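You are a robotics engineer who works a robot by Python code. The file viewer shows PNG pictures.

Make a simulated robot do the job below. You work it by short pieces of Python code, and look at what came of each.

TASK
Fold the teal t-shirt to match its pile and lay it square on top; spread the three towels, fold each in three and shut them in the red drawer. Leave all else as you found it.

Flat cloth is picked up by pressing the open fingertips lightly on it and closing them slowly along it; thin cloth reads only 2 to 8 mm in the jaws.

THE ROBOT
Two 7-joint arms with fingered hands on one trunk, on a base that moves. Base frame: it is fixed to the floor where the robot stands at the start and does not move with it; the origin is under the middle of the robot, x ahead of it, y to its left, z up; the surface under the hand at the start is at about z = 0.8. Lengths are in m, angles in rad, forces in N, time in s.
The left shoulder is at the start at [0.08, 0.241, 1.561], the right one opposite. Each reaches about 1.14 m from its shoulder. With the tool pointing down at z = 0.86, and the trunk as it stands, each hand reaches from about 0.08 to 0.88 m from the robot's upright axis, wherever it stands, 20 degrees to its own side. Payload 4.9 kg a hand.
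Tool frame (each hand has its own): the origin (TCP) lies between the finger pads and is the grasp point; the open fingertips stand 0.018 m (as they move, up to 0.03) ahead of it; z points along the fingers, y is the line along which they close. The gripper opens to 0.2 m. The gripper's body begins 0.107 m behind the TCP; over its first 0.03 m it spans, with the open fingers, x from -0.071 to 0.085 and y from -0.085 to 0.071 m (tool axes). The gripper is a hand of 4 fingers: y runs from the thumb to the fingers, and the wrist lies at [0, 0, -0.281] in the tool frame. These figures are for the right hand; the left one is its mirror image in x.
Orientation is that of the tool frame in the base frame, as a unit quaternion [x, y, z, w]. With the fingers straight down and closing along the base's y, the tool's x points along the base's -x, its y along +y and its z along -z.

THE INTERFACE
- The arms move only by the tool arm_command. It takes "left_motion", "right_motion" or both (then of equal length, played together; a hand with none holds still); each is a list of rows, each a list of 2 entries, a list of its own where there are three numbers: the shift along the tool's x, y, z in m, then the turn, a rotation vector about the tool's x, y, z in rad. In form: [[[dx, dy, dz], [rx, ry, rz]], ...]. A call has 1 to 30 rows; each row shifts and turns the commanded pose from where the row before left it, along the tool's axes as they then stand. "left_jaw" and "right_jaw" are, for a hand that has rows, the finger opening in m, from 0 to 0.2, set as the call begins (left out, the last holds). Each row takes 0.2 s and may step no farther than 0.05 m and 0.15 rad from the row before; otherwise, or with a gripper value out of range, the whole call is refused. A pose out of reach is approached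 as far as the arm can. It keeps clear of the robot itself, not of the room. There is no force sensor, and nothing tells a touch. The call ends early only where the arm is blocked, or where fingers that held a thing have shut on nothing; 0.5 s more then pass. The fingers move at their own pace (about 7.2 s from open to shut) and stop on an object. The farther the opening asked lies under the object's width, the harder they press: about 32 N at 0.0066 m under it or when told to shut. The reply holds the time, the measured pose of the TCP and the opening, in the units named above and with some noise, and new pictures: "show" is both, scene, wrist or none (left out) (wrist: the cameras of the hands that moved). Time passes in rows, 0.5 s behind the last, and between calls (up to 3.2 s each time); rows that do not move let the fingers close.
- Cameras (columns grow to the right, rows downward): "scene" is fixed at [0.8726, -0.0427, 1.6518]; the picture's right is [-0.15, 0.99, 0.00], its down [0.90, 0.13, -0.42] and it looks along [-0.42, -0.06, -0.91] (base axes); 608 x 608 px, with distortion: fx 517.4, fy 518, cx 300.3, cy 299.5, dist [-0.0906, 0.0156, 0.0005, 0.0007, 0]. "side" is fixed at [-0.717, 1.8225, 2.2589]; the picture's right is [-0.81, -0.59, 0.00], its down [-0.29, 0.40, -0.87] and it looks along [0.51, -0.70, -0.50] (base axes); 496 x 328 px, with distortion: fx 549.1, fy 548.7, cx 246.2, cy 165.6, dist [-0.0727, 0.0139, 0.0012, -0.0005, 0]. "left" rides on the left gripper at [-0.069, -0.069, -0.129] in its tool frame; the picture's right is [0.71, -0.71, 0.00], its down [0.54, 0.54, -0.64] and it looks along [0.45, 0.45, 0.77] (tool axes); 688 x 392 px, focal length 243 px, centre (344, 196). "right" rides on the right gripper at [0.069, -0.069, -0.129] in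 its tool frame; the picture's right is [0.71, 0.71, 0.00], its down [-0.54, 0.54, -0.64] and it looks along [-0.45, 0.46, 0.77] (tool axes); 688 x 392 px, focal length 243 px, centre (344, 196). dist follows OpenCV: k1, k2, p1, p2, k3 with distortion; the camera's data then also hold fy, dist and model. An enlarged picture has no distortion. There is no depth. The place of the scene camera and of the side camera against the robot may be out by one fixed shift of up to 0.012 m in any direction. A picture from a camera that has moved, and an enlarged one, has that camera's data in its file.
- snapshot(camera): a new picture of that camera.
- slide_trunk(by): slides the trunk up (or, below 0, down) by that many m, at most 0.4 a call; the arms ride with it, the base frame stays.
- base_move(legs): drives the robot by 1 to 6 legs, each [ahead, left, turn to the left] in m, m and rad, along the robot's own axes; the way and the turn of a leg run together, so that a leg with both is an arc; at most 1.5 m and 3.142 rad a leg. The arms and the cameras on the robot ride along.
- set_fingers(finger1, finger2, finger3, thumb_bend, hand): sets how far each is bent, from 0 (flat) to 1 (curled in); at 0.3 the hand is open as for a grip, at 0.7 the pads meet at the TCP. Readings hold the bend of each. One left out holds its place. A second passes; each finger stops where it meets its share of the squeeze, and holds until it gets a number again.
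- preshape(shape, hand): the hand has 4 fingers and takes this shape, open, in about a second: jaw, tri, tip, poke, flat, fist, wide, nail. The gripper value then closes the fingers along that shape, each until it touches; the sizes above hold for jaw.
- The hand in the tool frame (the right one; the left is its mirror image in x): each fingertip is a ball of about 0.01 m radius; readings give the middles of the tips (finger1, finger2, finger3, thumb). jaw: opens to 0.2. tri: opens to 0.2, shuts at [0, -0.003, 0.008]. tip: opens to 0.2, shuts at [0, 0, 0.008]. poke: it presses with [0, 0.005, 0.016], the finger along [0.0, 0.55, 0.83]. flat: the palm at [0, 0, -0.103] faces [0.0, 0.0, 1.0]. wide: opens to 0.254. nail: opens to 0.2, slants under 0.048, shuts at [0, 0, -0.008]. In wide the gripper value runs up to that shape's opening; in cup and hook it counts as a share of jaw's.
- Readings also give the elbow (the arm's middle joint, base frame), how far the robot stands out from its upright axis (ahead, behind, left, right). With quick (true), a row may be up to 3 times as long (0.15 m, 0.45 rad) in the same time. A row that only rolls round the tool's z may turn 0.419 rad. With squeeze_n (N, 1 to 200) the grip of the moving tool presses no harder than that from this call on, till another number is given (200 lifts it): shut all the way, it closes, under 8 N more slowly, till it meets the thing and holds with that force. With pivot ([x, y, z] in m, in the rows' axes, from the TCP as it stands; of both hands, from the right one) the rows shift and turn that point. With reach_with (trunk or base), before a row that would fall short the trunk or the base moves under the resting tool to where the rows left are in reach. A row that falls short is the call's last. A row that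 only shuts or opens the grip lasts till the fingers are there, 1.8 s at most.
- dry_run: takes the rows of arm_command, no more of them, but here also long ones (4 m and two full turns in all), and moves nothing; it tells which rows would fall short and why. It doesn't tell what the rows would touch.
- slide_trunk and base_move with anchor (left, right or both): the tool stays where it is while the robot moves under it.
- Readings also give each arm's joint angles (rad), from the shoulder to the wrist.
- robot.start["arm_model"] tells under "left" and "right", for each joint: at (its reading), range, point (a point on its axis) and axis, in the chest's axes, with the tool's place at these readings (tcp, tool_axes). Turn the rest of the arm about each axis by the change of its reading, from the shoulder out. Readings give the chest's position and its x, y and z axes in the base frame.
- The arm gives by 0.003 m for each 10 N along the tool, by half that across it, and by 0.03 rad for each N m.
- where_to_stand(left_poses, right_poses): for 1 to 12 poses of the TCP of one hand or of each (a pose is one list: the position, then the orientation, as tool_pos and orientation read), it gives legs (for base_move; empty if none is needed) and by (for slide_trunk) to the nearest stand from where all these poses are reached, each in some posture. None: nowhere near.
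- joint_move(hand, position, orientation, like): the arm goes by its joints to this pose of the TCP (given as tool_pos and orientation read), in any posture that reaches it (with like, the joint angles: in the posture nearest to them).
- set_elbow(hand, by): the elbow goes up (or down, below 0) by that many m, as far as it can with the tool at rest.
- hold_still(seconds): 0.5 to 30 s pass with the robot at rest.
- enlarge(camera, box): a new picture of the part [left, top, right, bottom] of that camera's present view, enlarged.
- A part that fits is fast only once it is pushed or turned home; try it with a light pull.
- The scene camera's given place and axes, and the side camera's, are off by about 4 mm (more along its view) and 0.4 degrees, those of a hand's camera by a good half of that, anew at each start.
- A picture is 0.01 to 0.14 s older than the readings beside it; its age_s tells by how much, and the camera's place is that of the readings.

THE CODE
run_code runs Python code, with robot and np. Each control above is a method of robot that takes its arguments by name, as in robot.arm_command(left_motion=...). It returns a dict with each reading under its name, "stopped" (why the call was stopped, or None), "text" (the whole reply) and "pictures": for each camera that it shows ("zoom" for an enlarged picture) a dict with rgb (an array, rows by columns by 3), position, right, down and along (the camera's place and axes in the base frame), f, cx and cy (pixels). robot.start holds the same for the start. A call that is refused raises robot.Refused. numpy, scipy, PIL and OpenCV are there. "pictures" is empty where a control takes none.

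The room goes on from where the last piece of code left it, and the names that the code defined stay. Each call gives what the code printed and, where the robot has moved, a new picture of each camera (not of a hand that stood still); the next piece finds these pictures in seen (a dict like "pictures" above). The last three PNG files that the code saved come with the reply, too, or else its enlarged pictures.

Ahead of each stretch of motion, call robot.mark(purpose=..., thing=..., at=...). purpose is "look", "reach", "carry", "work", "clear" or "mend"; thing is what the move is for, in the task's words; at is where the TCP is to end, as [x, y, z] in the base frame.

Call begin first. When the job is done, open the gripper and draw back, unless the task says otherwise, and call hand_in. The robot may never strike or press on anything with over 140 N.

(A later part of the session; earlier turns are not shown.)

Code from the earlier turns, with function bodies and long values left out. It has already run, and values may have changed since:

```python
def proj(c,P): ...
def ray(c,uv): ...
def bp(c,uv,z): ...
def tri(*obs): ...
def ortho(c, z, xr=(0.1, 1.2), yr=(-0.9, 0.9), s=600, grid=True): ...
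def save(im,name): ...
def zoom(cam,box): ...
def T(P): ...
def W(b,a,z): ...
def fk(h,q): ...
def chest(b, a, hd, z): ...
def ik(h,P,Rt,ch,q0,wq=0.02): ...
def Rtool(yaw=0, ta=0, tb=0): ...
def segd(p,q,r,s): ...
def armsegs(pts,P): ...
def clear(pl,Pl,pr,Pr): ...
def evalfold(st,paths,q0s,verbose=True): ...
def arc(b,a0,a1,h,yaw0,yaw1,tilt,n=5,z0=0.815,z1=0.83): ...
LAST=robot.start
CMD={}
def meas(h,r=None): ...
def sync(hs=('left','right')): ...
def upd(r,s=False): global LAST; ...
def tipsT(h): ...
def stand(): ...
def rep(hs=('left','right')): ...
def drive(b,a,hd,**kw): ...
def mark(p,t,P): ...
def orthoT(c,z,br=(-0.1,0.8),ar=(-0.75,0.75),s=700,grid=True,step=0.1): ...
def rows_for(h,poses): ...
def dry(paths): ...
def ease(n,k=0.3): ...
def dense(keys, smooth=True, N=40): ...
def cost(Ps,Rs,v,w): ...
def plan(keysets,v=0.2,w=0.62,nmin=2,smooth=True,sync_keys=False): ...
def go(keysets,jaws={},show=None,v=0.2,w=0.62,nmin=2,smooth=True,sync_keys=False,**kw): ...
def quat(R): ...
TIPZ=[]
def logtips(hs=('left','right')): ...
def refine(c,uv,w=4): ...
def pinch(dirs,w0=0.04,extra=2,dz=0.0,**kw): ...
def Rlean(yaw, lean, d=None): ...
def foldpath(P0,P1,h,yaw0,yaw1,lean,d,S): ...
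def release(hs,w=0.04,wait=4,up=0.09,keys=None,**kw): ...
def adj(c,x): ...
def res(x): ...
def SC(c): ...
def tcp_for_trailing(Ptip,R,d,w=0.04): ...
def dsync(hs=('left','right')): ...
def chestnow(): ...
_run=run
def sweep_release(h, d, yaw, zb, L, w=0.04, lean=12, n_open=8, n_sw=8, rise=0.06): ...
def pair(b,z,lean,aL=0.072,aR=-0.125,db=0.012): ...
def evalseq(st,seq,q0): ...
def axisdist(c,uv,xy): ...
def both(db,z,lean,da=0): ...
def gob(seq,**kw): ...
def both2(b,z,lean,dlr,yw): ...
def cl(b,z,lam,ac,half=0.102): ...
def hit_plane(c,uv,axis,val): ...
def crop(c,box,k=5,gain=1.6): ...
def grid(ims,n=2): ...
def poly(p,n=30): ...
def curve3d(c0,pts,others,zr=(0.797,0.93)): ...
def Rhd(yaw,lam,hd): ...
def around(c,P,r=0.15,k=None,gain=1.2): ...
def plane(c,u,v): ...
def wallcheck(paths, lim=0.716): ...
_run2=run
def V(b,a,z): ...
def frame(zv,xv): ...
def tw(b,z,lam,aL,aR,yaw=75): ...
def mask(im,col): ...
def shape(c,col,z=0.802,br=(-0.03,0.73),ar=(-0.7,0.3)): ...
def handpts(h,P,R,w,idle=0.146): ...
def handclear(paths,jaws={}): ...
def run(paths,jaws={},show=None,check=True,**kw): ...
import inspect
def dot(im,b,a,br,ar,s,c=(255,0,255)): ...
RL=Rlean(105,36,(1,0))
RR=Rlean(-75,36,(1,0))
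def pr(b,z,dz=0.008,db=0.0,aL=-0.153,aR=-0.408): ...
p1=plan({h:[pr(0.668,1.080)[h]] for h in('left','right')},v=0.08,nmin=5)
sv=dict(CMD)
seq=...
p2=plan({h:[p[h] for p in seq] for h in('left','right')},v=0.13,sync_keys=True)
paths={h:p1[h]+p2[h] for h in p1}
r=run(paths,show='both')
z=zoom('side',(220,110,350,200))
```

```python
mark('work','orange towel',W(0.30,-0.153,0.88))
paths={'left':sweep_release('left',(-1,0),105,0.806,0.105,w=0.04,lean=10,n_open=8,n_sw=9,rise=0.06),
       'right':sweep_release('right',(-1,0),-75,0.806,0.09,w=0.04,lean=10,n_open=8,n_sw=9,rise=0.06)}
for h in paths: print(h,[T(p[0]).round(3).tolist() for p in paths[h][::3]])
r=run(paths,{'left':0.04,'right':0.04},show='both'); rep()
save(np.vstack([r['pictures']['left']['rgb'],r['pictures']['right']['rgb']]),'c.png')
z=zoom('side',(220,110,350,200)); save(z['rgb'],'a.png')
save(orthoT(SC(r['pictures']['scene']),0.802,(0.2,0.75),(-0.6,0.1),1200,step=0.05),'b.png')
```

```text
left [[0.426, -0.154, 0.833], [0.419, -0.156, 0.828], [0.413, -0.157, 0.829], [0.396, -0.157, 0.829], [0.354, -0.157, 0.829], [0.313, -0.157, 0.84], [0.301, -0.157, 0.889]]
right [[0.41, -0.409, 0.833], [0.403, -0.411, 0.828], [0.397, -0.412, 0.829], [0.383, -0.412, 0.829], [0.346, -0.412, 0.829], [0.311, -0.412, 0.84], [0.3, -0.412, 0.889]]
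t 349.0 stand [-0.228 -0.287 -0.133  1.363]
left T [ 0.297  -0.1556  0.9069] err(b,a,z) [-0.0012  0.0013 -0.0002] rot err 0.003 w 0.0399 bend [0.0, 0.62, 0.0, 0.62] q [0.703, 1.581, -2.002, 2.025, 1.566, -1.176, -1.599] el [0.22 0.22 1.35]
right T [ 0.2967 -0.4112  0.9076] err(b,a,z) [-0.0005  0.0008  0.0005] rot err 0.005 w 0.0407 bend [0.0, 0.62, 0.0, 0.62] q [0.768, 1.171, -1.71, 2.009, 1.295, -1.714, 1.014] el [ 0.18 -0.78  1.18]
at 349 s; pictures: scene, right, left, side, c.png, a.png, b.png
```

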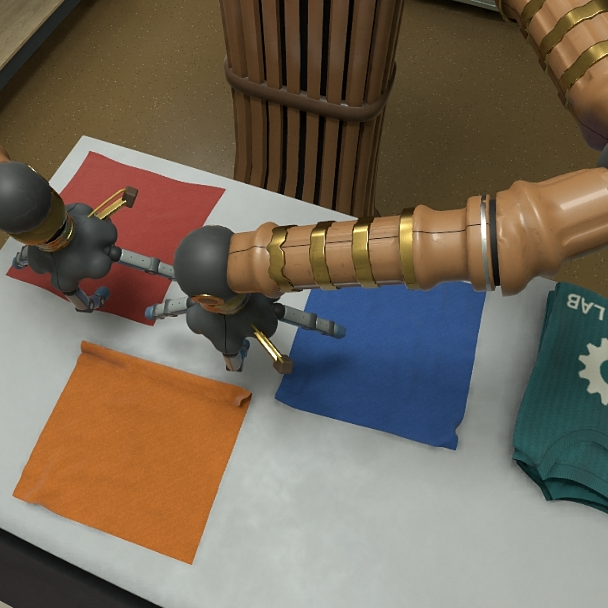

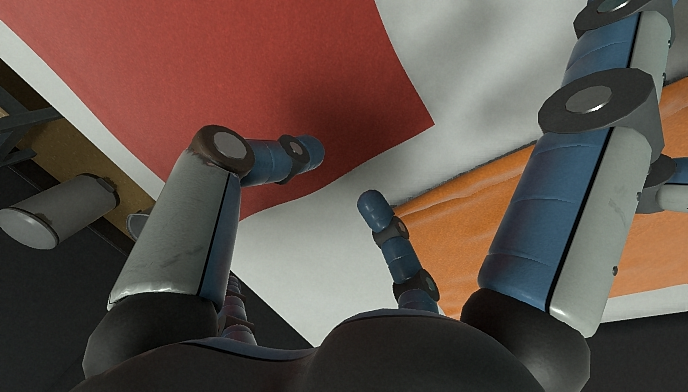

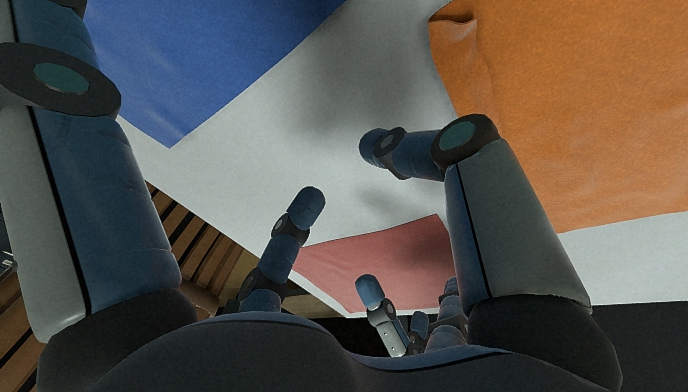

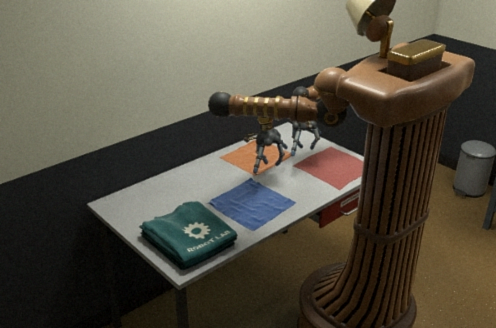

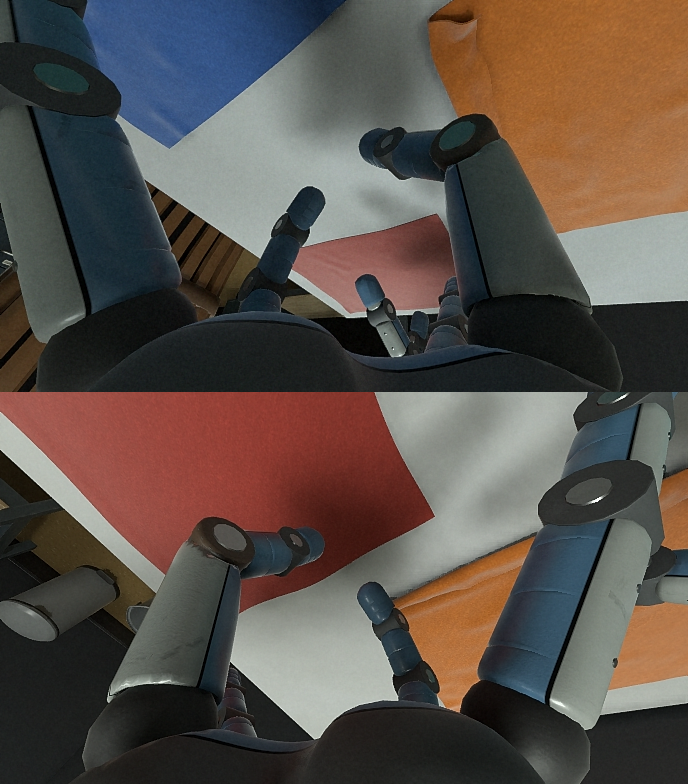

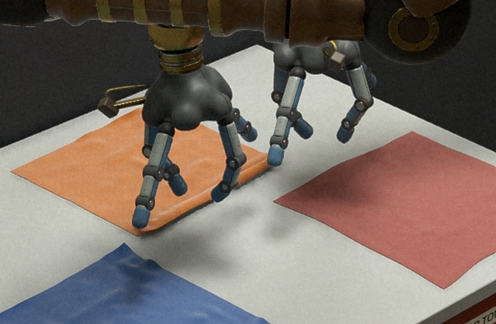

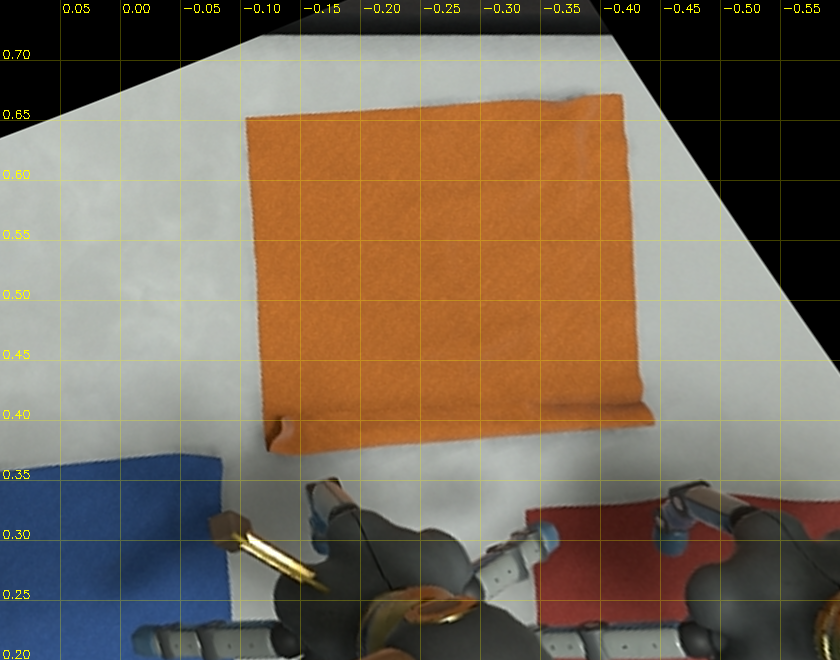

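```python
z1=zoom('scene',(70,320,270,430)); save(z1['rgb'],'a.png')
z2=zoom('left',(400,0,560,130)); z3=zoom('right',(370,120,560,250))
save(np.vstack([z2['rgb'],z3['rgb']]),'b.png')
z4=zoom('side',(245,150,305,185)); save(z4['rgb'],'c.png')
m=shape(SC(seen['scene']),'orange')
```

```text
orange area 0.0862 hull 0.0883 rect [282. 322.] ang 85.1 box [[0.6499999761581421, -0.09799999743700027], [0.6779999732971191, -0.4189999997615814], [0.39800000190734863, -0.4429999887943268], [0.3700000047683716, -0.12300000339746475]]
at 349 s; pictures: a.png, b.png, c.png
```

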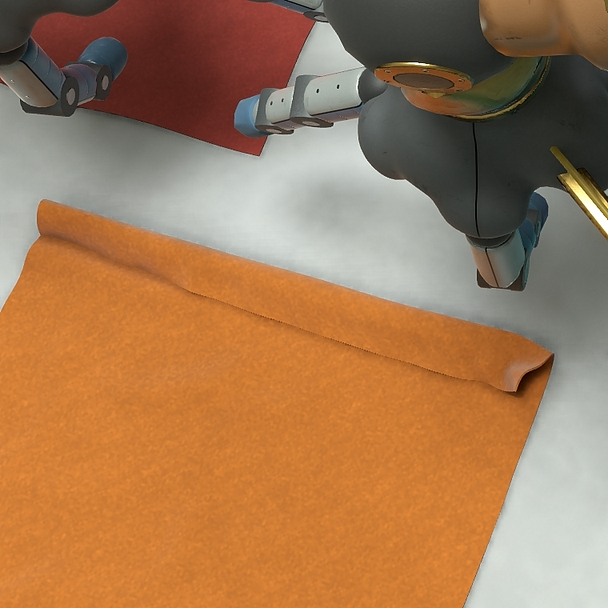

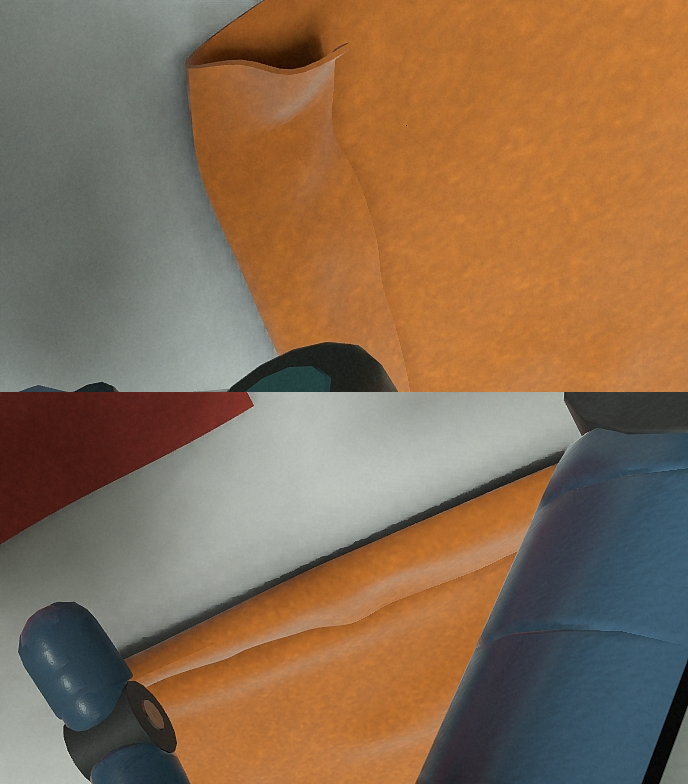

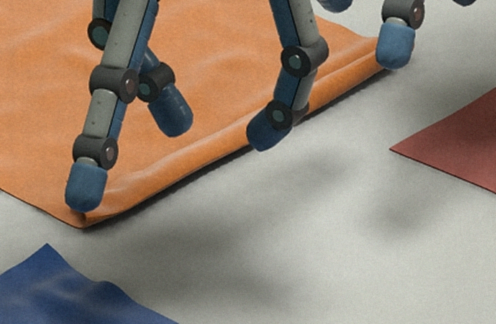

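```python
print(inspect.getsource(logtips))
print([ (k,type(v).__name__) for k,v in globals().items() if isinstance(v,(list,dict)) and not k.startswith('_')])
print(LAST['left_fingertips'],LAST['right_fingertips'])
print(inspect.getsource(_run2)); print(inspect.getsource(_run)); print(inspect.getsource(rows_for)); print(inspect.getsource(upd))
save(orthoT(z2,0.803,(0.35,0.45),(-0.22,-0.10),5000,step=0.01),'a.png')
save(orthoT(SC(z1) if False else z1,0.803,(0.33,0.47),(-0.47,-0.09),2600,step=0.02),'b.png')
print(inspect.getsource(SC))
```

```text
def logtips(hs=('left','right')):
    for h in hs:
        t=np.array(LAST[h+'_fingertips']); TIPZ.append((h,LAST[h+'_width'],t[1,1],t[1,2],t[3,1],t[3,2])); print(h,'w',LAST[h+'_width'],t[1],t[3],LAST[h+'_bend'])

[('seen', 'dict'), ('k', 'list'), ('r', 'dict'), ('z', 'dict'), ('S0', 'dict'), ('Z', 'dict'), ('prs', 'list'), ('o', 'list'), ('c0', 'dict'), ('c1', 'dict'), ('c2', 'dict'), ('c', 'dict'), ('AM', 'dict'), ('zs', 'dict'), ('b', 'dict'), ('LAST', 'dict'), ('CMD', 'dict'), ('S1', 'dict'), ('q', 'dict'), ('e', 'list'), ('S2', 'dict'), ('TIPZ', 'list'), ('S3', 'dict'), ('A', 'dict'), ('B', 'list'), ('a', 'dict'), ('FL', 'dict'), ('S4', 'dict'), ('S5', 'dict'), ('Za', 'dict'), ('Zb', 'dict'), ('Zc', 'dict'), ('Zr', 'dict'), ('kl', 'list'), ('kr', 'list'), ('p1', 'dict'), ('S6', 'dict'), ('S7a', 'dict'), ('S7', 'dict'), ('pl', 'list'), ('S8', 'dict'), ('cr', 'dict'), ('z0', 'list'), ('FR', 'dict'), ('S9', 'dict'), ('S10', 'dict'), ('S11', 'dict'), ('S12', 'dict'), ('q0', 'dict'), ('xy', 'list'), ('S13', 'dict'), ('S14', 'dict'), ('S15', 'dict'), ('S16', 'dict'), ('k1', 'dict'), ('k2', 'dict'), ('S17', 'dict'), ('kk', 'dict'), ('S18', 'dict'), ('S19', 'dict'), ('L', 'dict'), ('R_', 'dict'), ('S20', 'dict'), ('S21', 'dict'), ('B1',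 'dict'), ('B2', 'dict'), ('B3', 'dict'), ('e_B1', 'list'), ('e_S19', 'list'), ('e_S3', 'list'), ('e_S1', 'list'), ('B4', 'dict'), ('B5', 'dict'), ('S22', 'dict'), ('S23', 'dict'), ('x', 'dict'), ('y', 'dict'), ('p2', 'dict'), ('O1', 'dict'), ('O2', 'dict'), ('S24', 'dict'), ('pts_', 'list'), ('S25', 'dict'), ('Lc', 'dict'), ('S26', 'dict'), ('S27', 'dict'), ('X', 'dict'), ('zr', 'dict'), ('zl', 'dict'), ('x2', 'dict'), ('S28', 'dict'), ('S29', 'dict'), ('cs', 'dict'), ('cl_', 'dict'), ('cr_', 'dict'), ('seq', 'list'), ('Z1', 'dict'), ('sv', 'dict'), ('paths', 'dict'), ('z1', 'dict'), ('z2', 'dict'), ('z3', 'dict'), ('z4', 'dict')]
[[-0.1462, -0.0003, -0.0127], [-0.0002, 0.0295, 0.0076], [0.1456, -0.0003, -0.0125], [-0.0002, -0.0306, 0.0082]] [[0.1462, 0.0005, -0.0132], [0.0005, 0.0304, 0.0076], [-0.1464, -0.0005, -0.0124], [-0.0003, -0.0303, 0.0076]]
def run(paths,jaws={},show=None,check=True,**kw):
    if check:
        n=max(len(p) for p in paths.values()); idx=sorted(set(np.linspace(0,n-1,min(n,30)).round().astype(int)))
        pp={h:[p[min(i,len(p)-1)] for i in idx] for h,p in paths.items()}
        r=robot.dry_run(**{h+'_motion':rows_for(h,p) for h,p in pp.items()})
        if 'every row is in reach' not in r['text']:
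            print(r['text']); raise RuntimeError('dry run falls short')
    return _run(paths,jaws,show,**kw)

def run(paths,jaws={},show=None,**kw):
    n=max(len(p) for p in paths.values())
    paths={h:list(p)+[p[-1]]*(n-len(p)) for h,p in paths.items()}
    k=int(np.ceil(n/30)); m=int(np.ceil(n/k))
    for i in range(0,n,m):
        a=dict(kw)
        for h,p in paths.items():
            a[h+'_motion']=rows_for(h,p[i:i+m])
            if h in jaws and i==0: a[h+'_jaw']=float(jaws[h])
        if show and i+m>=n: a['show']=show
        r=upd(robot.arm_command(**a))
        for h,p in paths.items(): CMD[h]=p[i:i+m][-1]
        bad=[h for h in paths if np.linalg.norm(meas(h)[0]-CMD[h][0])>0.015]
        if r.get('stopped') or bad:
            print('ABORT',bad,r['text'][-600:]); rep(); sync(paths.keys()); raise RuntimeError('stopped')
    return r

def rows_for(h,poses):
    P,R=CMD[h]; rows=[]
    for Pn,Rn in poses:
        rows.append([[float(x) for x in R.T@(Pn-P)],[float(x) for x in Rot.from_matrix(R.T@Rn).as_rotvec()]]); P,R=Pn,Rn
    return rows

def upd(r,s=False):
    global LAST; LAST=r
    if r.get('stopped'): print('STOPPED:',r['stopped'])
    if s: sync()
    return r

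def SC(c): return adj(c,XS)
at 349 s; pictures: a.png, b.png
```

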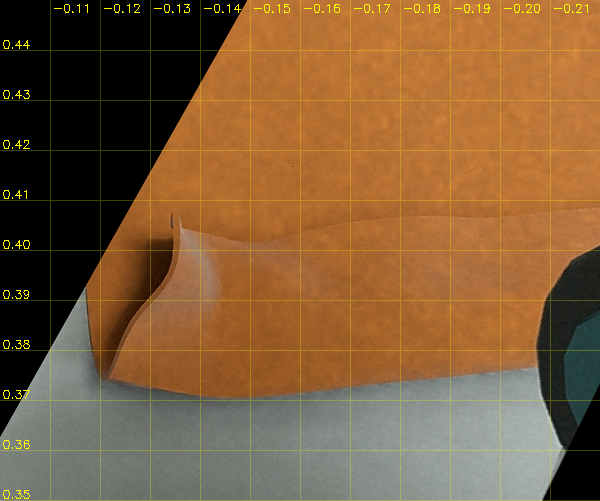

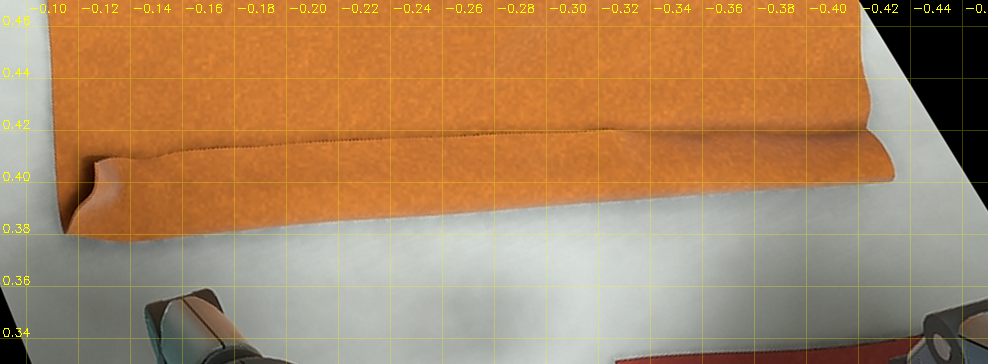

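```python
for t in TIPZ: print(t)
print(robot.start['text'][:200])
```

```text
('left', 0.1191, np.float64(0.0689), np.float64(0.0085), np.float64(-0.07), np.float64(0.0075))
('right', 0.1196, np.float64(0.0695), np.float64(0.0086), np.float64(-0.0703), np.float64(0.0074))
('left', 0.1191, np.float64(0.0689), np.float64(0.0085), np.float64(-0.07), np.float64(0.0075))
('right', 0.1197, np.float64(0.0695), np.float64(0.0086), np.float64(-0.0703), np.float64(0.0074))
('left', 0.0396, np.float64(0.0298), np.float64(0.0083), np.float64(-0.0304), np.float64(0.0085))
('right', 0.0386, np.float64(0.0293), np.float64(0.0082), np.float64(-0.0294), np.float64(0.0083))
('left', 0.04, np.float64(0.0291), np.float64(0.0077), np.float64(-0.0288), np.float64(0.0081))
('right', 0.0389, np.float64(0.0293), np.float64(0.0082), np.float64(-0.0294), np.float64(0.0083))
('left', 0.0, np.float64(0.0112), np.float64(0.0083), np.float64(-0.0077), np.float64(0.0112))
('right', 0.0, np.float64(0.01), np.float64(0.0093), np.float64(-0.0078), np.float64(0.0098))
time_s: 0.0
left_tool_pos: [0.6705, 0.2142, 1.0042]
left_orientation: [0.0, 1.0, 0.001, -0.001]
left_width: 0.1999
left_shape: jaw
left_bend: [0.3, 0.3, 0.3, 0.3]
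left_fingertips: [[-0.1104, 0.0001, 0
at 349 s; pictures: none, as the robot has not moved
```

```python
u15=np.array([np.cos(np.radians(15)),np.sin(np.radians(15))])
def Wp(p,z): return W(p[0],p[1],z)
w0=0.015; w1=0.10
lead={'left':np.array([0.413,-0.155]),'right':np.array([0.429,-0.392])}
Rv={'left':Rtool(105),'right':Rtool(-75)}
c0_={h:lead[h]+u15*(w0/2+0.01) for h in lead}
mark('mend','orange towel',Wp(c0_['left'],0.818))
r=go({h:[(Wp(c0_[h]-u15*0.03,0.885),Rv[h]),(Wp(c0_[h],0.85),Rv[h]),(Wp(c0_[h],0.8178),Rv[h])] for h in lead},jaws={'left':w0,'right':w0},v=0.13)
rep(); print(tipsT('left')[[1,3]],tipsT('right')[[1,3]])
n=int(round((w1-w0)/0.028/0.2))
paths={h:[(Wp(c0_[h]-u15*(w1-w0)/2*min(1,(i+1)/n),0.8178),Rv[h]) for i in range(n+1)] for h in lead}
r=run(paths,{'left':w1,'right':w1},show='both'); rep(); print(tipsT('left')[[1,3]],tipsT('right')[[1,3]])
save(np.vstack([r['pictures']['left']['rgb'],r['pictures']['right']['rgb']]),'c.png')
save(orthoT(SC(r['pictures']['scene']),0.802,(0.2,0.75),(-0.6,0.1),1200,step=0.05),'b.png')
```

```text
t 351.5 stand [-0.228 -0.287 -0.133  1.364]
left T [ 0.4297 -0.1495  0.8194] err(b,a,z) [-0.0002  0.001   0.0016] rot err 0.006 w 0.015 bend [0.0, 0.68, 0.0, 0.67] q [0.572, 1.477, -2.072, 1.674, 1.403, -1.084, -1.717] el [0.24 0.17 1.3 ]
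right T [ 0.4462 -0.3877  0.8195] err(b,a,z) [ 0.0003 -0.0002  0.0017] rot err 0.006 w 0.0148 bend [0.0, 0.67, 0.0, 0.67] q [0.613, 1.122, -1.703, 1.6, 1.112, -1.466, 0.784] el [ 0.2  -0.72  1.16]
[[ 0.4143 -0.1527  0.8113]
 [ 0.4455 -0.1448  0.8111]] [[ 0.4629 -0.3841  0.8109]
 [ 0.4293 -0.392   0.8105]]
t 355.2 stand [-0.228 -0.287 -0.133  1.364]
left T [ 0.3887 -0.1604  0.8195] err(b,a,z) [-0.0002  0.0011  0.0017] rot err 0.008 w 0.1021 bend [0.0, 0.49, 0.0, 0.5] q [0.586, 1.482, -2.093, 1.784, 1.354, -1.082, -1.613] el [0.24 0.17 1.3 ]
right T [ 0.4056 -0.3986  0.8194] err(b,a,z) [ 0.0007 -0.0002  0.0016] rot err 0.004 w 0.0997 bend [0.0, 0.5, 0.0, 0.5] q [0.695, 1.112, -1.754, 1.735, 1.08, -1.482, 0.846] el [ 0.18 -0.75  1.16]
[[ 0.3294 -0.1758  0.8116]
 [ 0.4466 -0.1451  0.8113]] [[ 0.4635 -0.3829  0.8118]
 [ 0.3473 -0.4139  0.8117]]
at 355 s; pictures: scene, right, left, side, c.png, b.png
```

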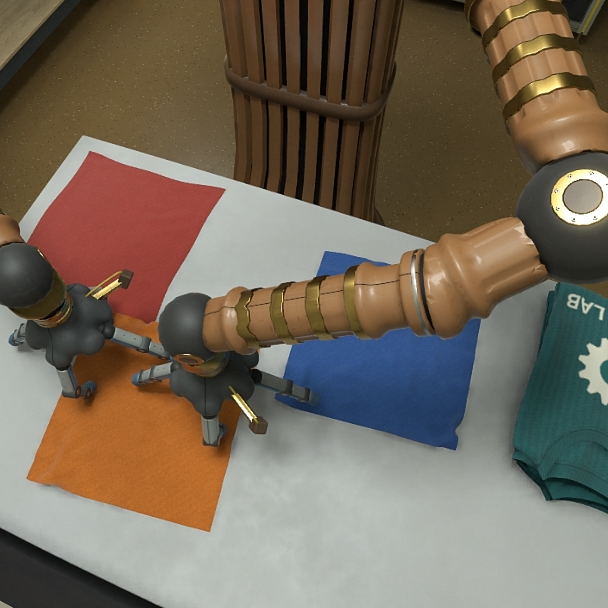

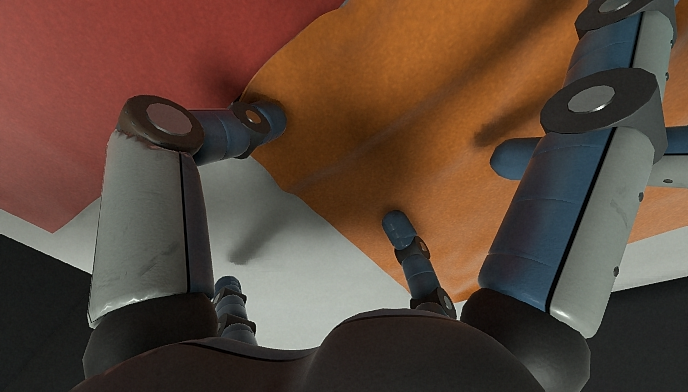

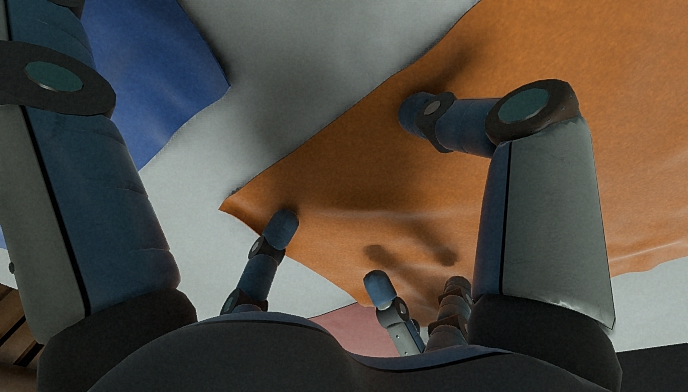

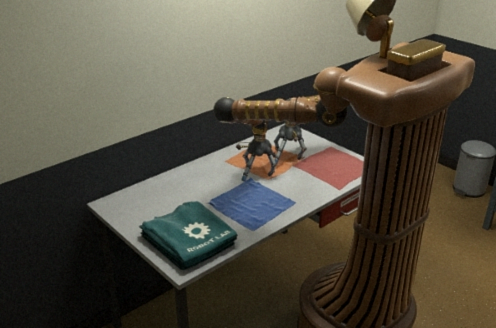

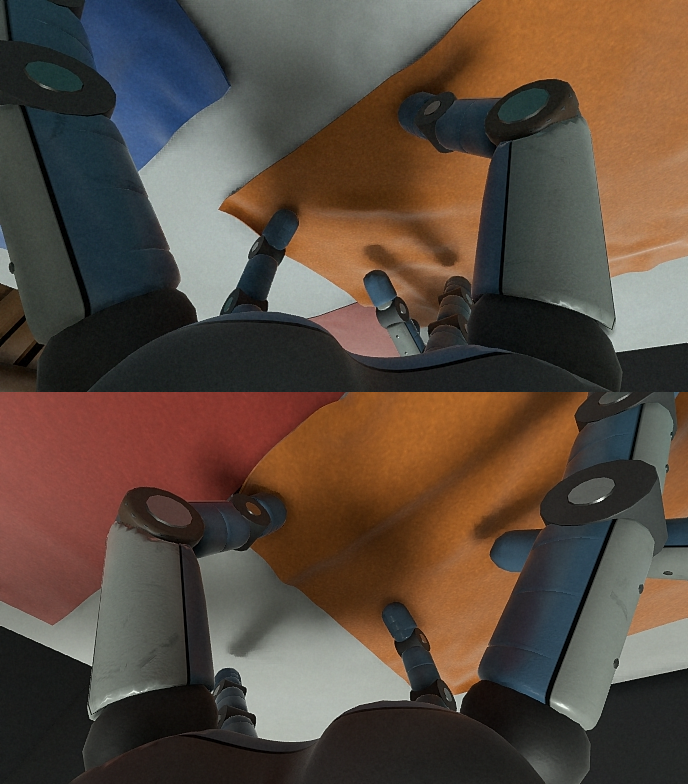

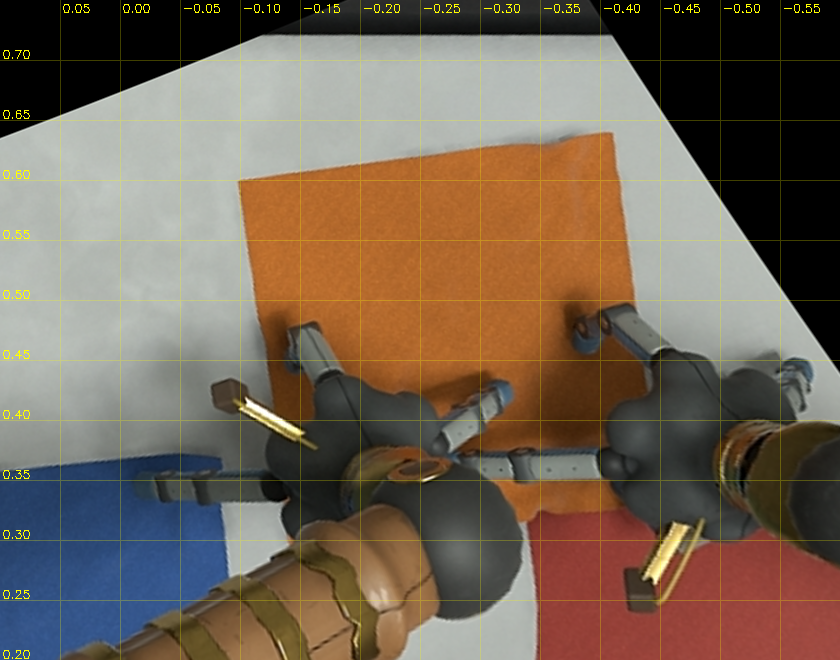

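```python
mark('work','orange towel',W(0.44,-0.16,0.818))
cR=T(CMD['right'][0])[:2]; cL=T(CMD['left'][0])[:2]
paths={'left':[],'right':[]}
for s in ease(7):
    an=np.radians(-7*s); Rm=np.array([[np.cos(an),-np.sin(an)],[np.sin(an),np.cos(an)]]); o=cR+np.array([0.024,0.004])*s
    paths['right'].append((Wp(o,0.8175),Rtool(-75-7*s))); paths['left'].append((Wp(o+Rm@(cL-cR),0.8175),Rtool(105-7*s)))
r=run(paths,show='both'); rep()
save(np.vstack([r['pictures']['left']['rgb'],r['pictures']['right']['rgb']]),'c.png')
save(orthoT(SC(r['pictures']['scene']),0.802,(0.2,0.75),(-0.6,0.1),1200,step=0.05),'b.png')
iL=orthoT(r['pictures']['left'],0.802,(0.25,0.72),(-0.5,-0.03),1200,step=0.05); iR=orthoT(r['pictures']['right'],0.802,(0.25,0.72),(-0.55,-0.08),1200,step=0.05)
save(np.hstack([iL[:560,:560],iR[:560,:560]]),'a.png')
```

```text
t 357.1 stand [-0.228 -0.287 -0.133  1.362]
left T [ 0.4408 -0.1564  0.8194] err(b,a,z) [-0.001   0.0009  0.0019] rot err 0.006 w 0.0993 bend [0.0, 0.5, 0.0, 0.5] q [0.545, 1.48, -2.068, 1.632, 1.436, -1.082, -1.857] el [0.25 0.16 1.3 ]
right T [ 0.4297 -0.395   0.8194] err(b,a,z) [ 0.0008 -0.0005  0.0019] rot err 0.002 w 0.0998 bend [0.0, 0.5, 0.0, 0.5] q [0.658, 1.1, -1.705, 1.663, 1.082, -1.491, 0.918] el [ 0.19 -0.73  1.15]
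at 357 s; pictures: scene, right, left, side, c.png, b.png, a.png
```

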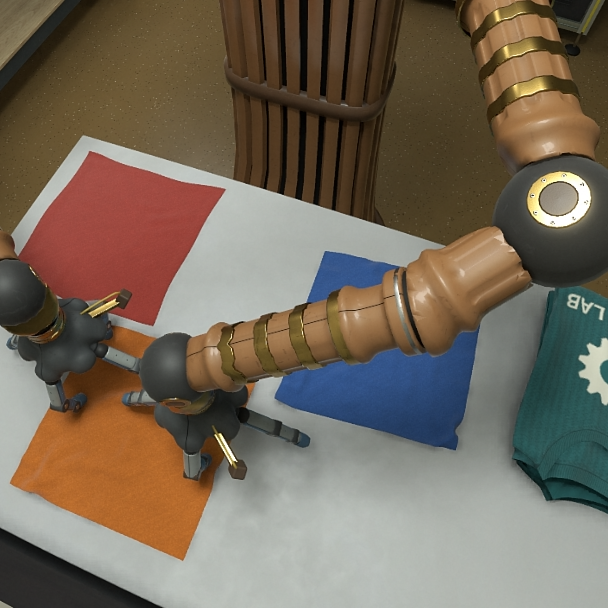

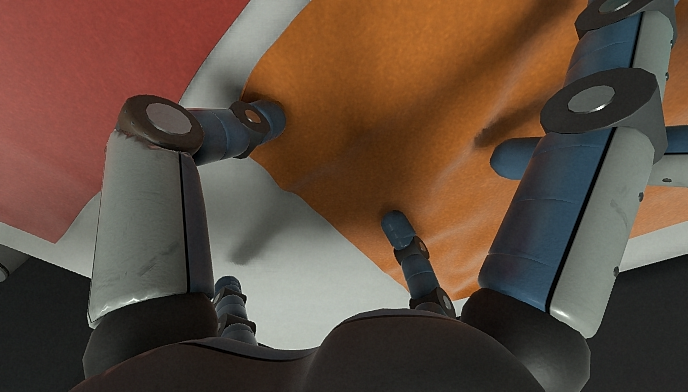

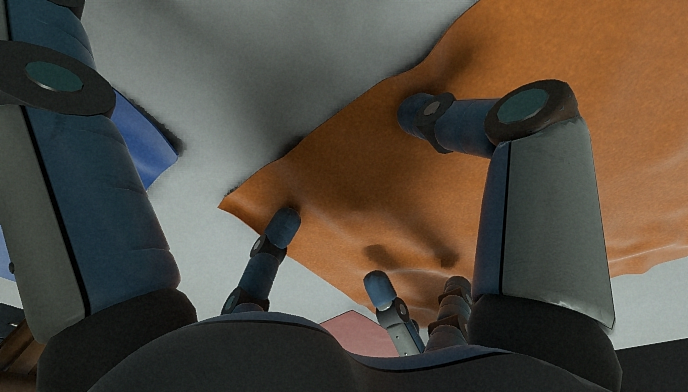

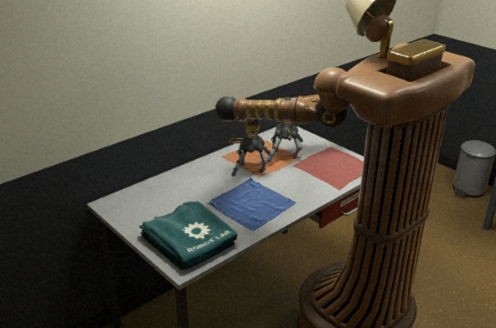

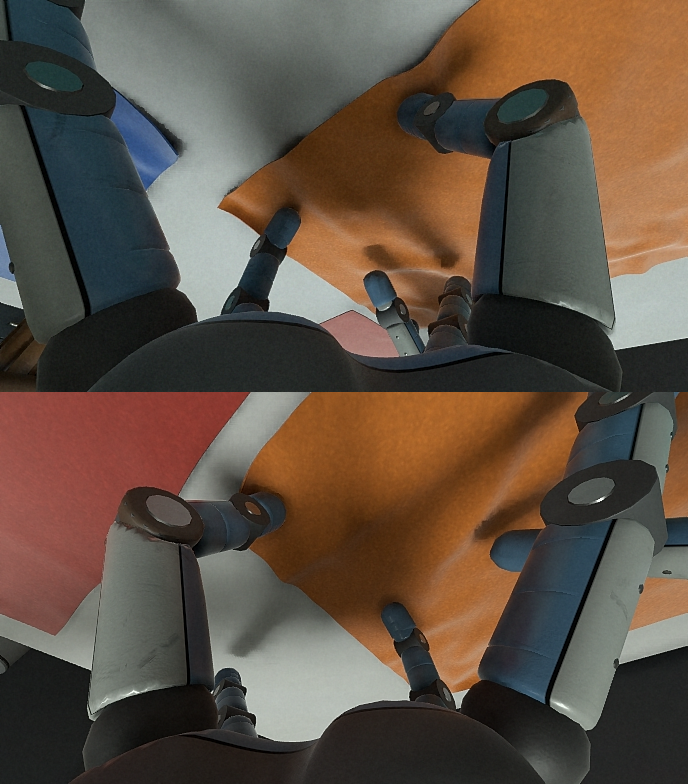

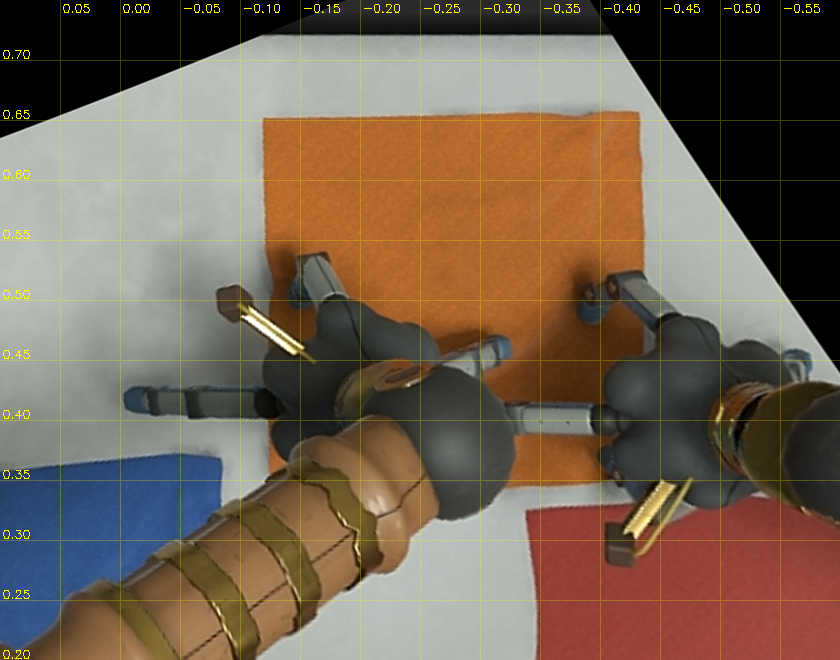

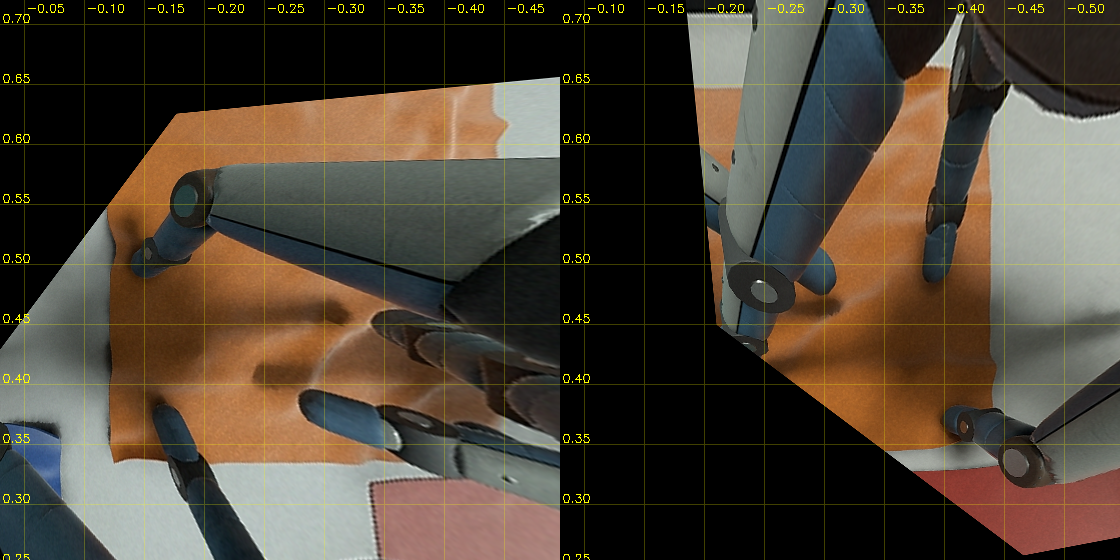

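```python
Rv={'left':Rtool(101),'right':Rtool(-79)}
g={'left':np.array([0.547,-0.155]),'right':np.array([0.551,-0.403])}
mark('reach','orange towel',Wp(g['left'],0.86))
p1={h:[(CMD[h][0]+V(0,0,z),CMD[h][1]) for z in (0.004,0.014)] for h in g}
run(p1)
r=go({h:[(CMD[h][0]+V(0.015,0,0.035),Rv[h]),(Wp(g[h]-np.array([0.025,0]),0.875),Rv[h]),(Wp(g[h],0.86),Rv[h])] for h in g},jaws={'left':0.046,'right':0.046},v=0.11,show='both'); rep()
save(orthoT(SC(r['pictures']['scene']),0.802,(-0.05,0.75),(-0.7,0.4),900,step=0.05),'b.png')
iL=orthoT(r['pictures']['left'],0.802,(0.25,0.72),(-0.5,-0.03),1200,step=0.05); iR=orthoT(r['pictures']['right'],0.802,(0.25,0.72),(-0.55,-0.08),1200,step=0.05)
save(np.hstack([iL[:560,:560],iR[:560,:560]]),'a.png')
z4=zoom('side',(200,125,380,245)); save(z4['rgb'],'c.png')
```

```text
t 360.9 stand [-0.228 -0.287 -0.133  1.364]
left T [ 0.5469 -0.1551  0.8599] err(b,a,z) [-0.0001 -0.0001 -0.0001] rot err 0.003 w 0.0461 bend [0.0, 0.61, 0.0, 0.61] q [0.445, 1.473, -1.957, 1.314, 1.569, -1.171, -2.063] el [0.27 0.11 1.3 ]
right T [ 0.5519 -0.4032  0.8608] err(b,a,z) [ 0.0009 -0.0002  0.0008] rot err 0.005 w 0.0451 bend [0.0, 0.61, 0.0, 0.61] q [0.478, 1.197, -1.566, 1.29, 1.206, -1.473, 0.642] el [ 0.24 -0.68  1.2 ]
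at 361 s; pictures: scene, right, left, side, b.png, a.png, c.png
```

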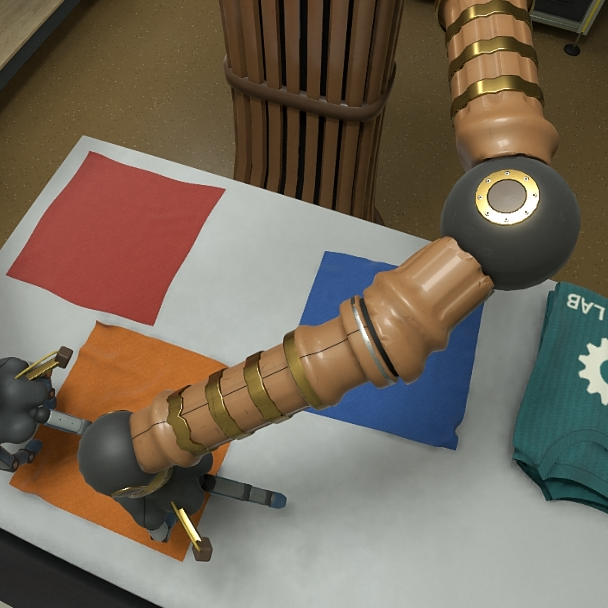

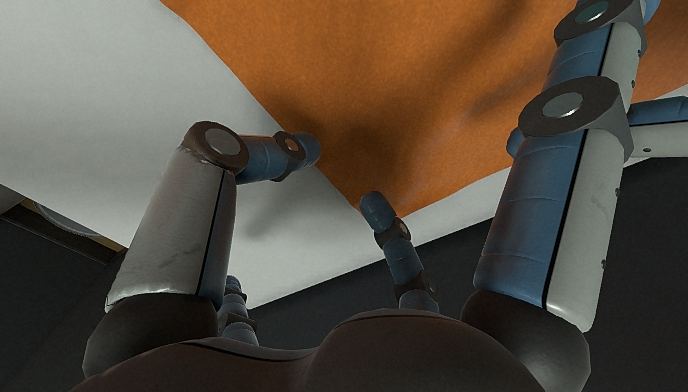

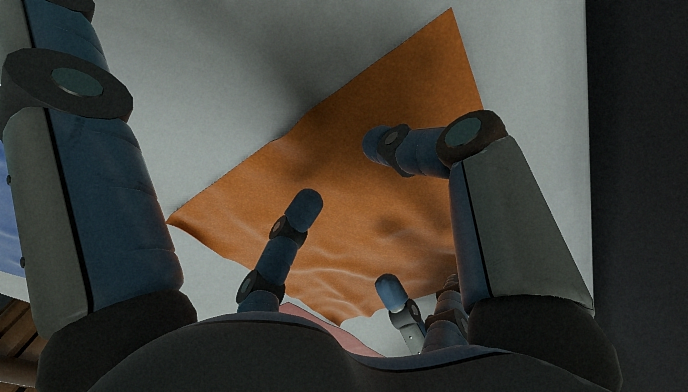

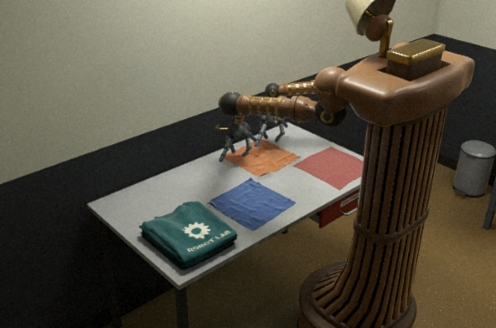

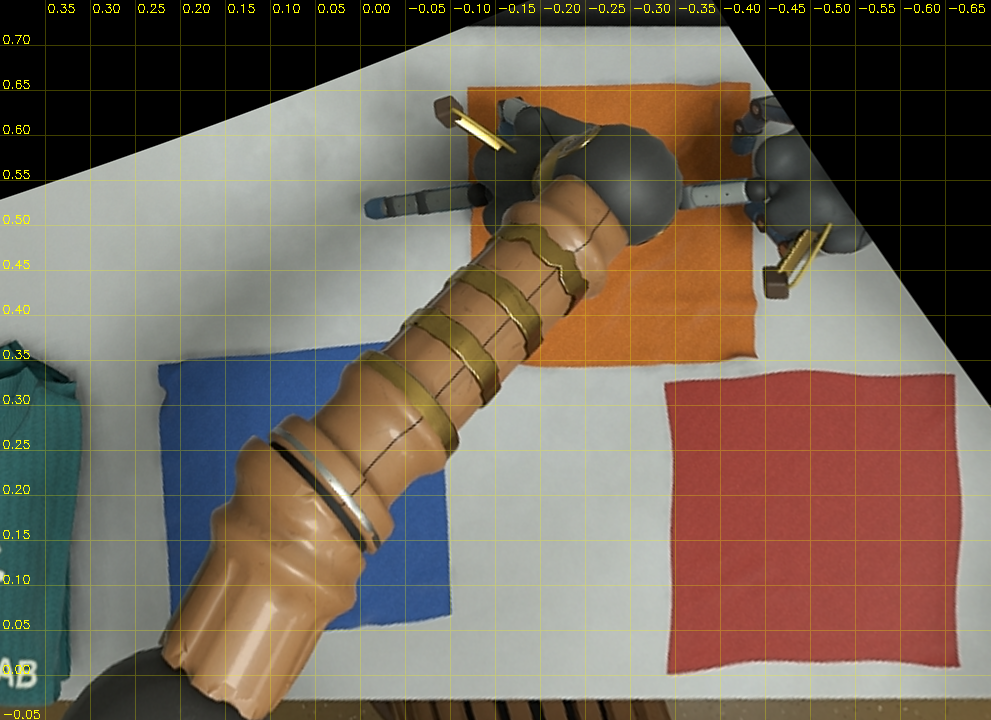

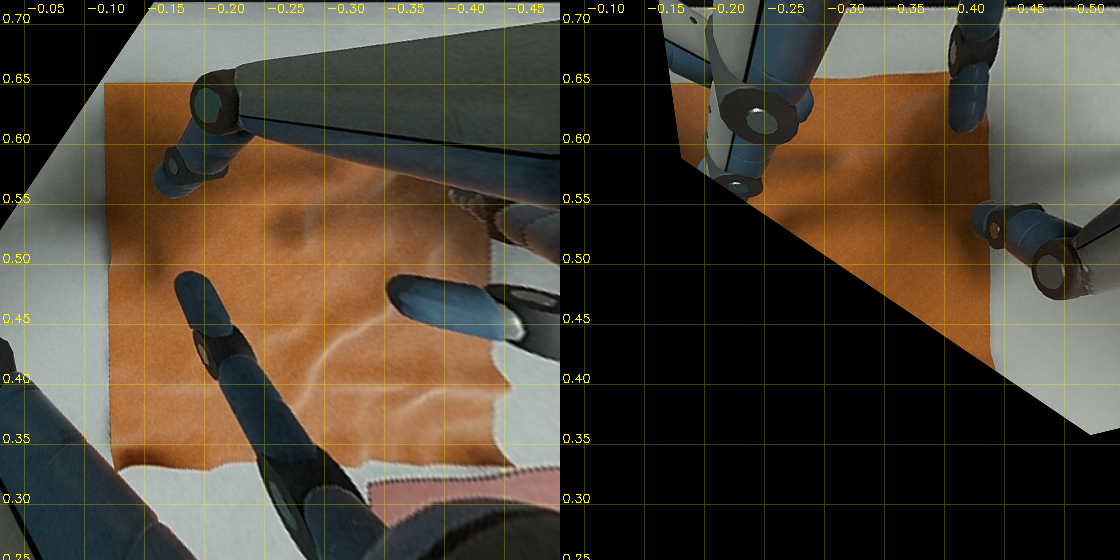

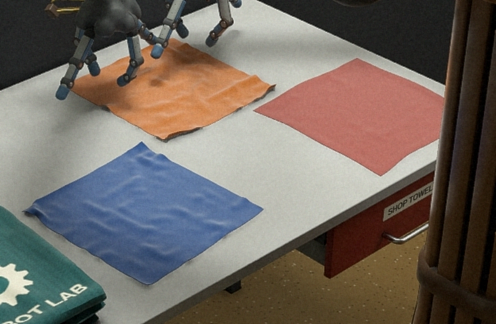

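```python
mark('reach','orange towel',Wp(g['left'],0.8177))
r=go({h:[(Wp(g[h],0.8177),Rv[h])] for h in g},v=0.08)
c11,s11=np.cos(np.radians(11)),np.sin(np.radians(11))
r=pinch({h:(-1,0) for h in g},w0=0.046,extra=3); rep()
mark('work','orange towel',W(0.36,-0.155,0.833))
P0={h:CMD[h][0].copy() for h in g}
r=go({'left':[(P0['left']+V(-0.004,0,0.02),Rlean(101,2,(1,0))),(P0['left']+V(-0.02,0,0.045),Rlean(101,8,(1,0)))],
      'right':[(P0['right']+V(-0.004,0,0.02),Rlean(-79,2,(1,0))),(P0['right']+V(-0.02,0,0.045),Rlean(-79,8,(1,0)))]},v=0.1,show='both'); rep()
save(np.vstack([r['pictures']['left']['rgb'],r['pictures']['right']['rgb']]),'c.png')
save(orthoT(SC(r['pictures']['scene']),0.802,(0.2,0.75),(-0.6,0.1),1200,step=0.05),'b.png')
z4=zoom('side',(220,120,320,186)); save(z4['rgb'],'a.png')
```

```text
t 364.7 stand [-0.228 -0.287 -0.133  1.364]
left T [ 0.5265 -0.155   0.821 ] err(b,a,z) [0.0005 0.     0.0033] rot err 0.002 w 0.0 bend [0.14, 0.7, 0.15, 0.7] q [0.452, 1.438, -2.005, 1.34, 1.527, -1.114, -2.023] el [0.27 0.12 1.29]
right T [ 0.5318 -0.403   0.8223] err(b,a,z) [0.0018 0.     0.0046] rot err 0.004 w 0.0 bend [0.15, 0.69, 0.14, 0.7] q [0.501, 1.147, -1.606, 1.314, 1.162, -1.433, 0.661] el [ 0.23 -0.68  1.18]
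t 366.0 stand [-0.228 -0.287 -0.133  1.364]
left T [ 0.5062 -0.1551  0.8627] err(b,a,z) [ 0.0002 -0.0001  0.    ] rot err 0.006 w 0.0 bend [0.12, 0.7, 0.17, 0.7] q [0.52, 1.543, -2.044, 1.606, 1.358, -1.059, -1.768] el [0.26 0.15 1.33]
right T [ 0.5105 -0.4032  0.8636] err(b,a,z) [ 0.0005 -0.0002  0.0009] rot err 0.005 w 0.0 bend [0.19, 0.69, 0.26, 0.7] q [0.632, 1.168, -1.644, 1.593, 1.059, -1.412, 0.815] el [ 0.21 -0.73  1.19]
at 367 s; pictures: scene, right, left, side, c.png, b.png, a.png
```

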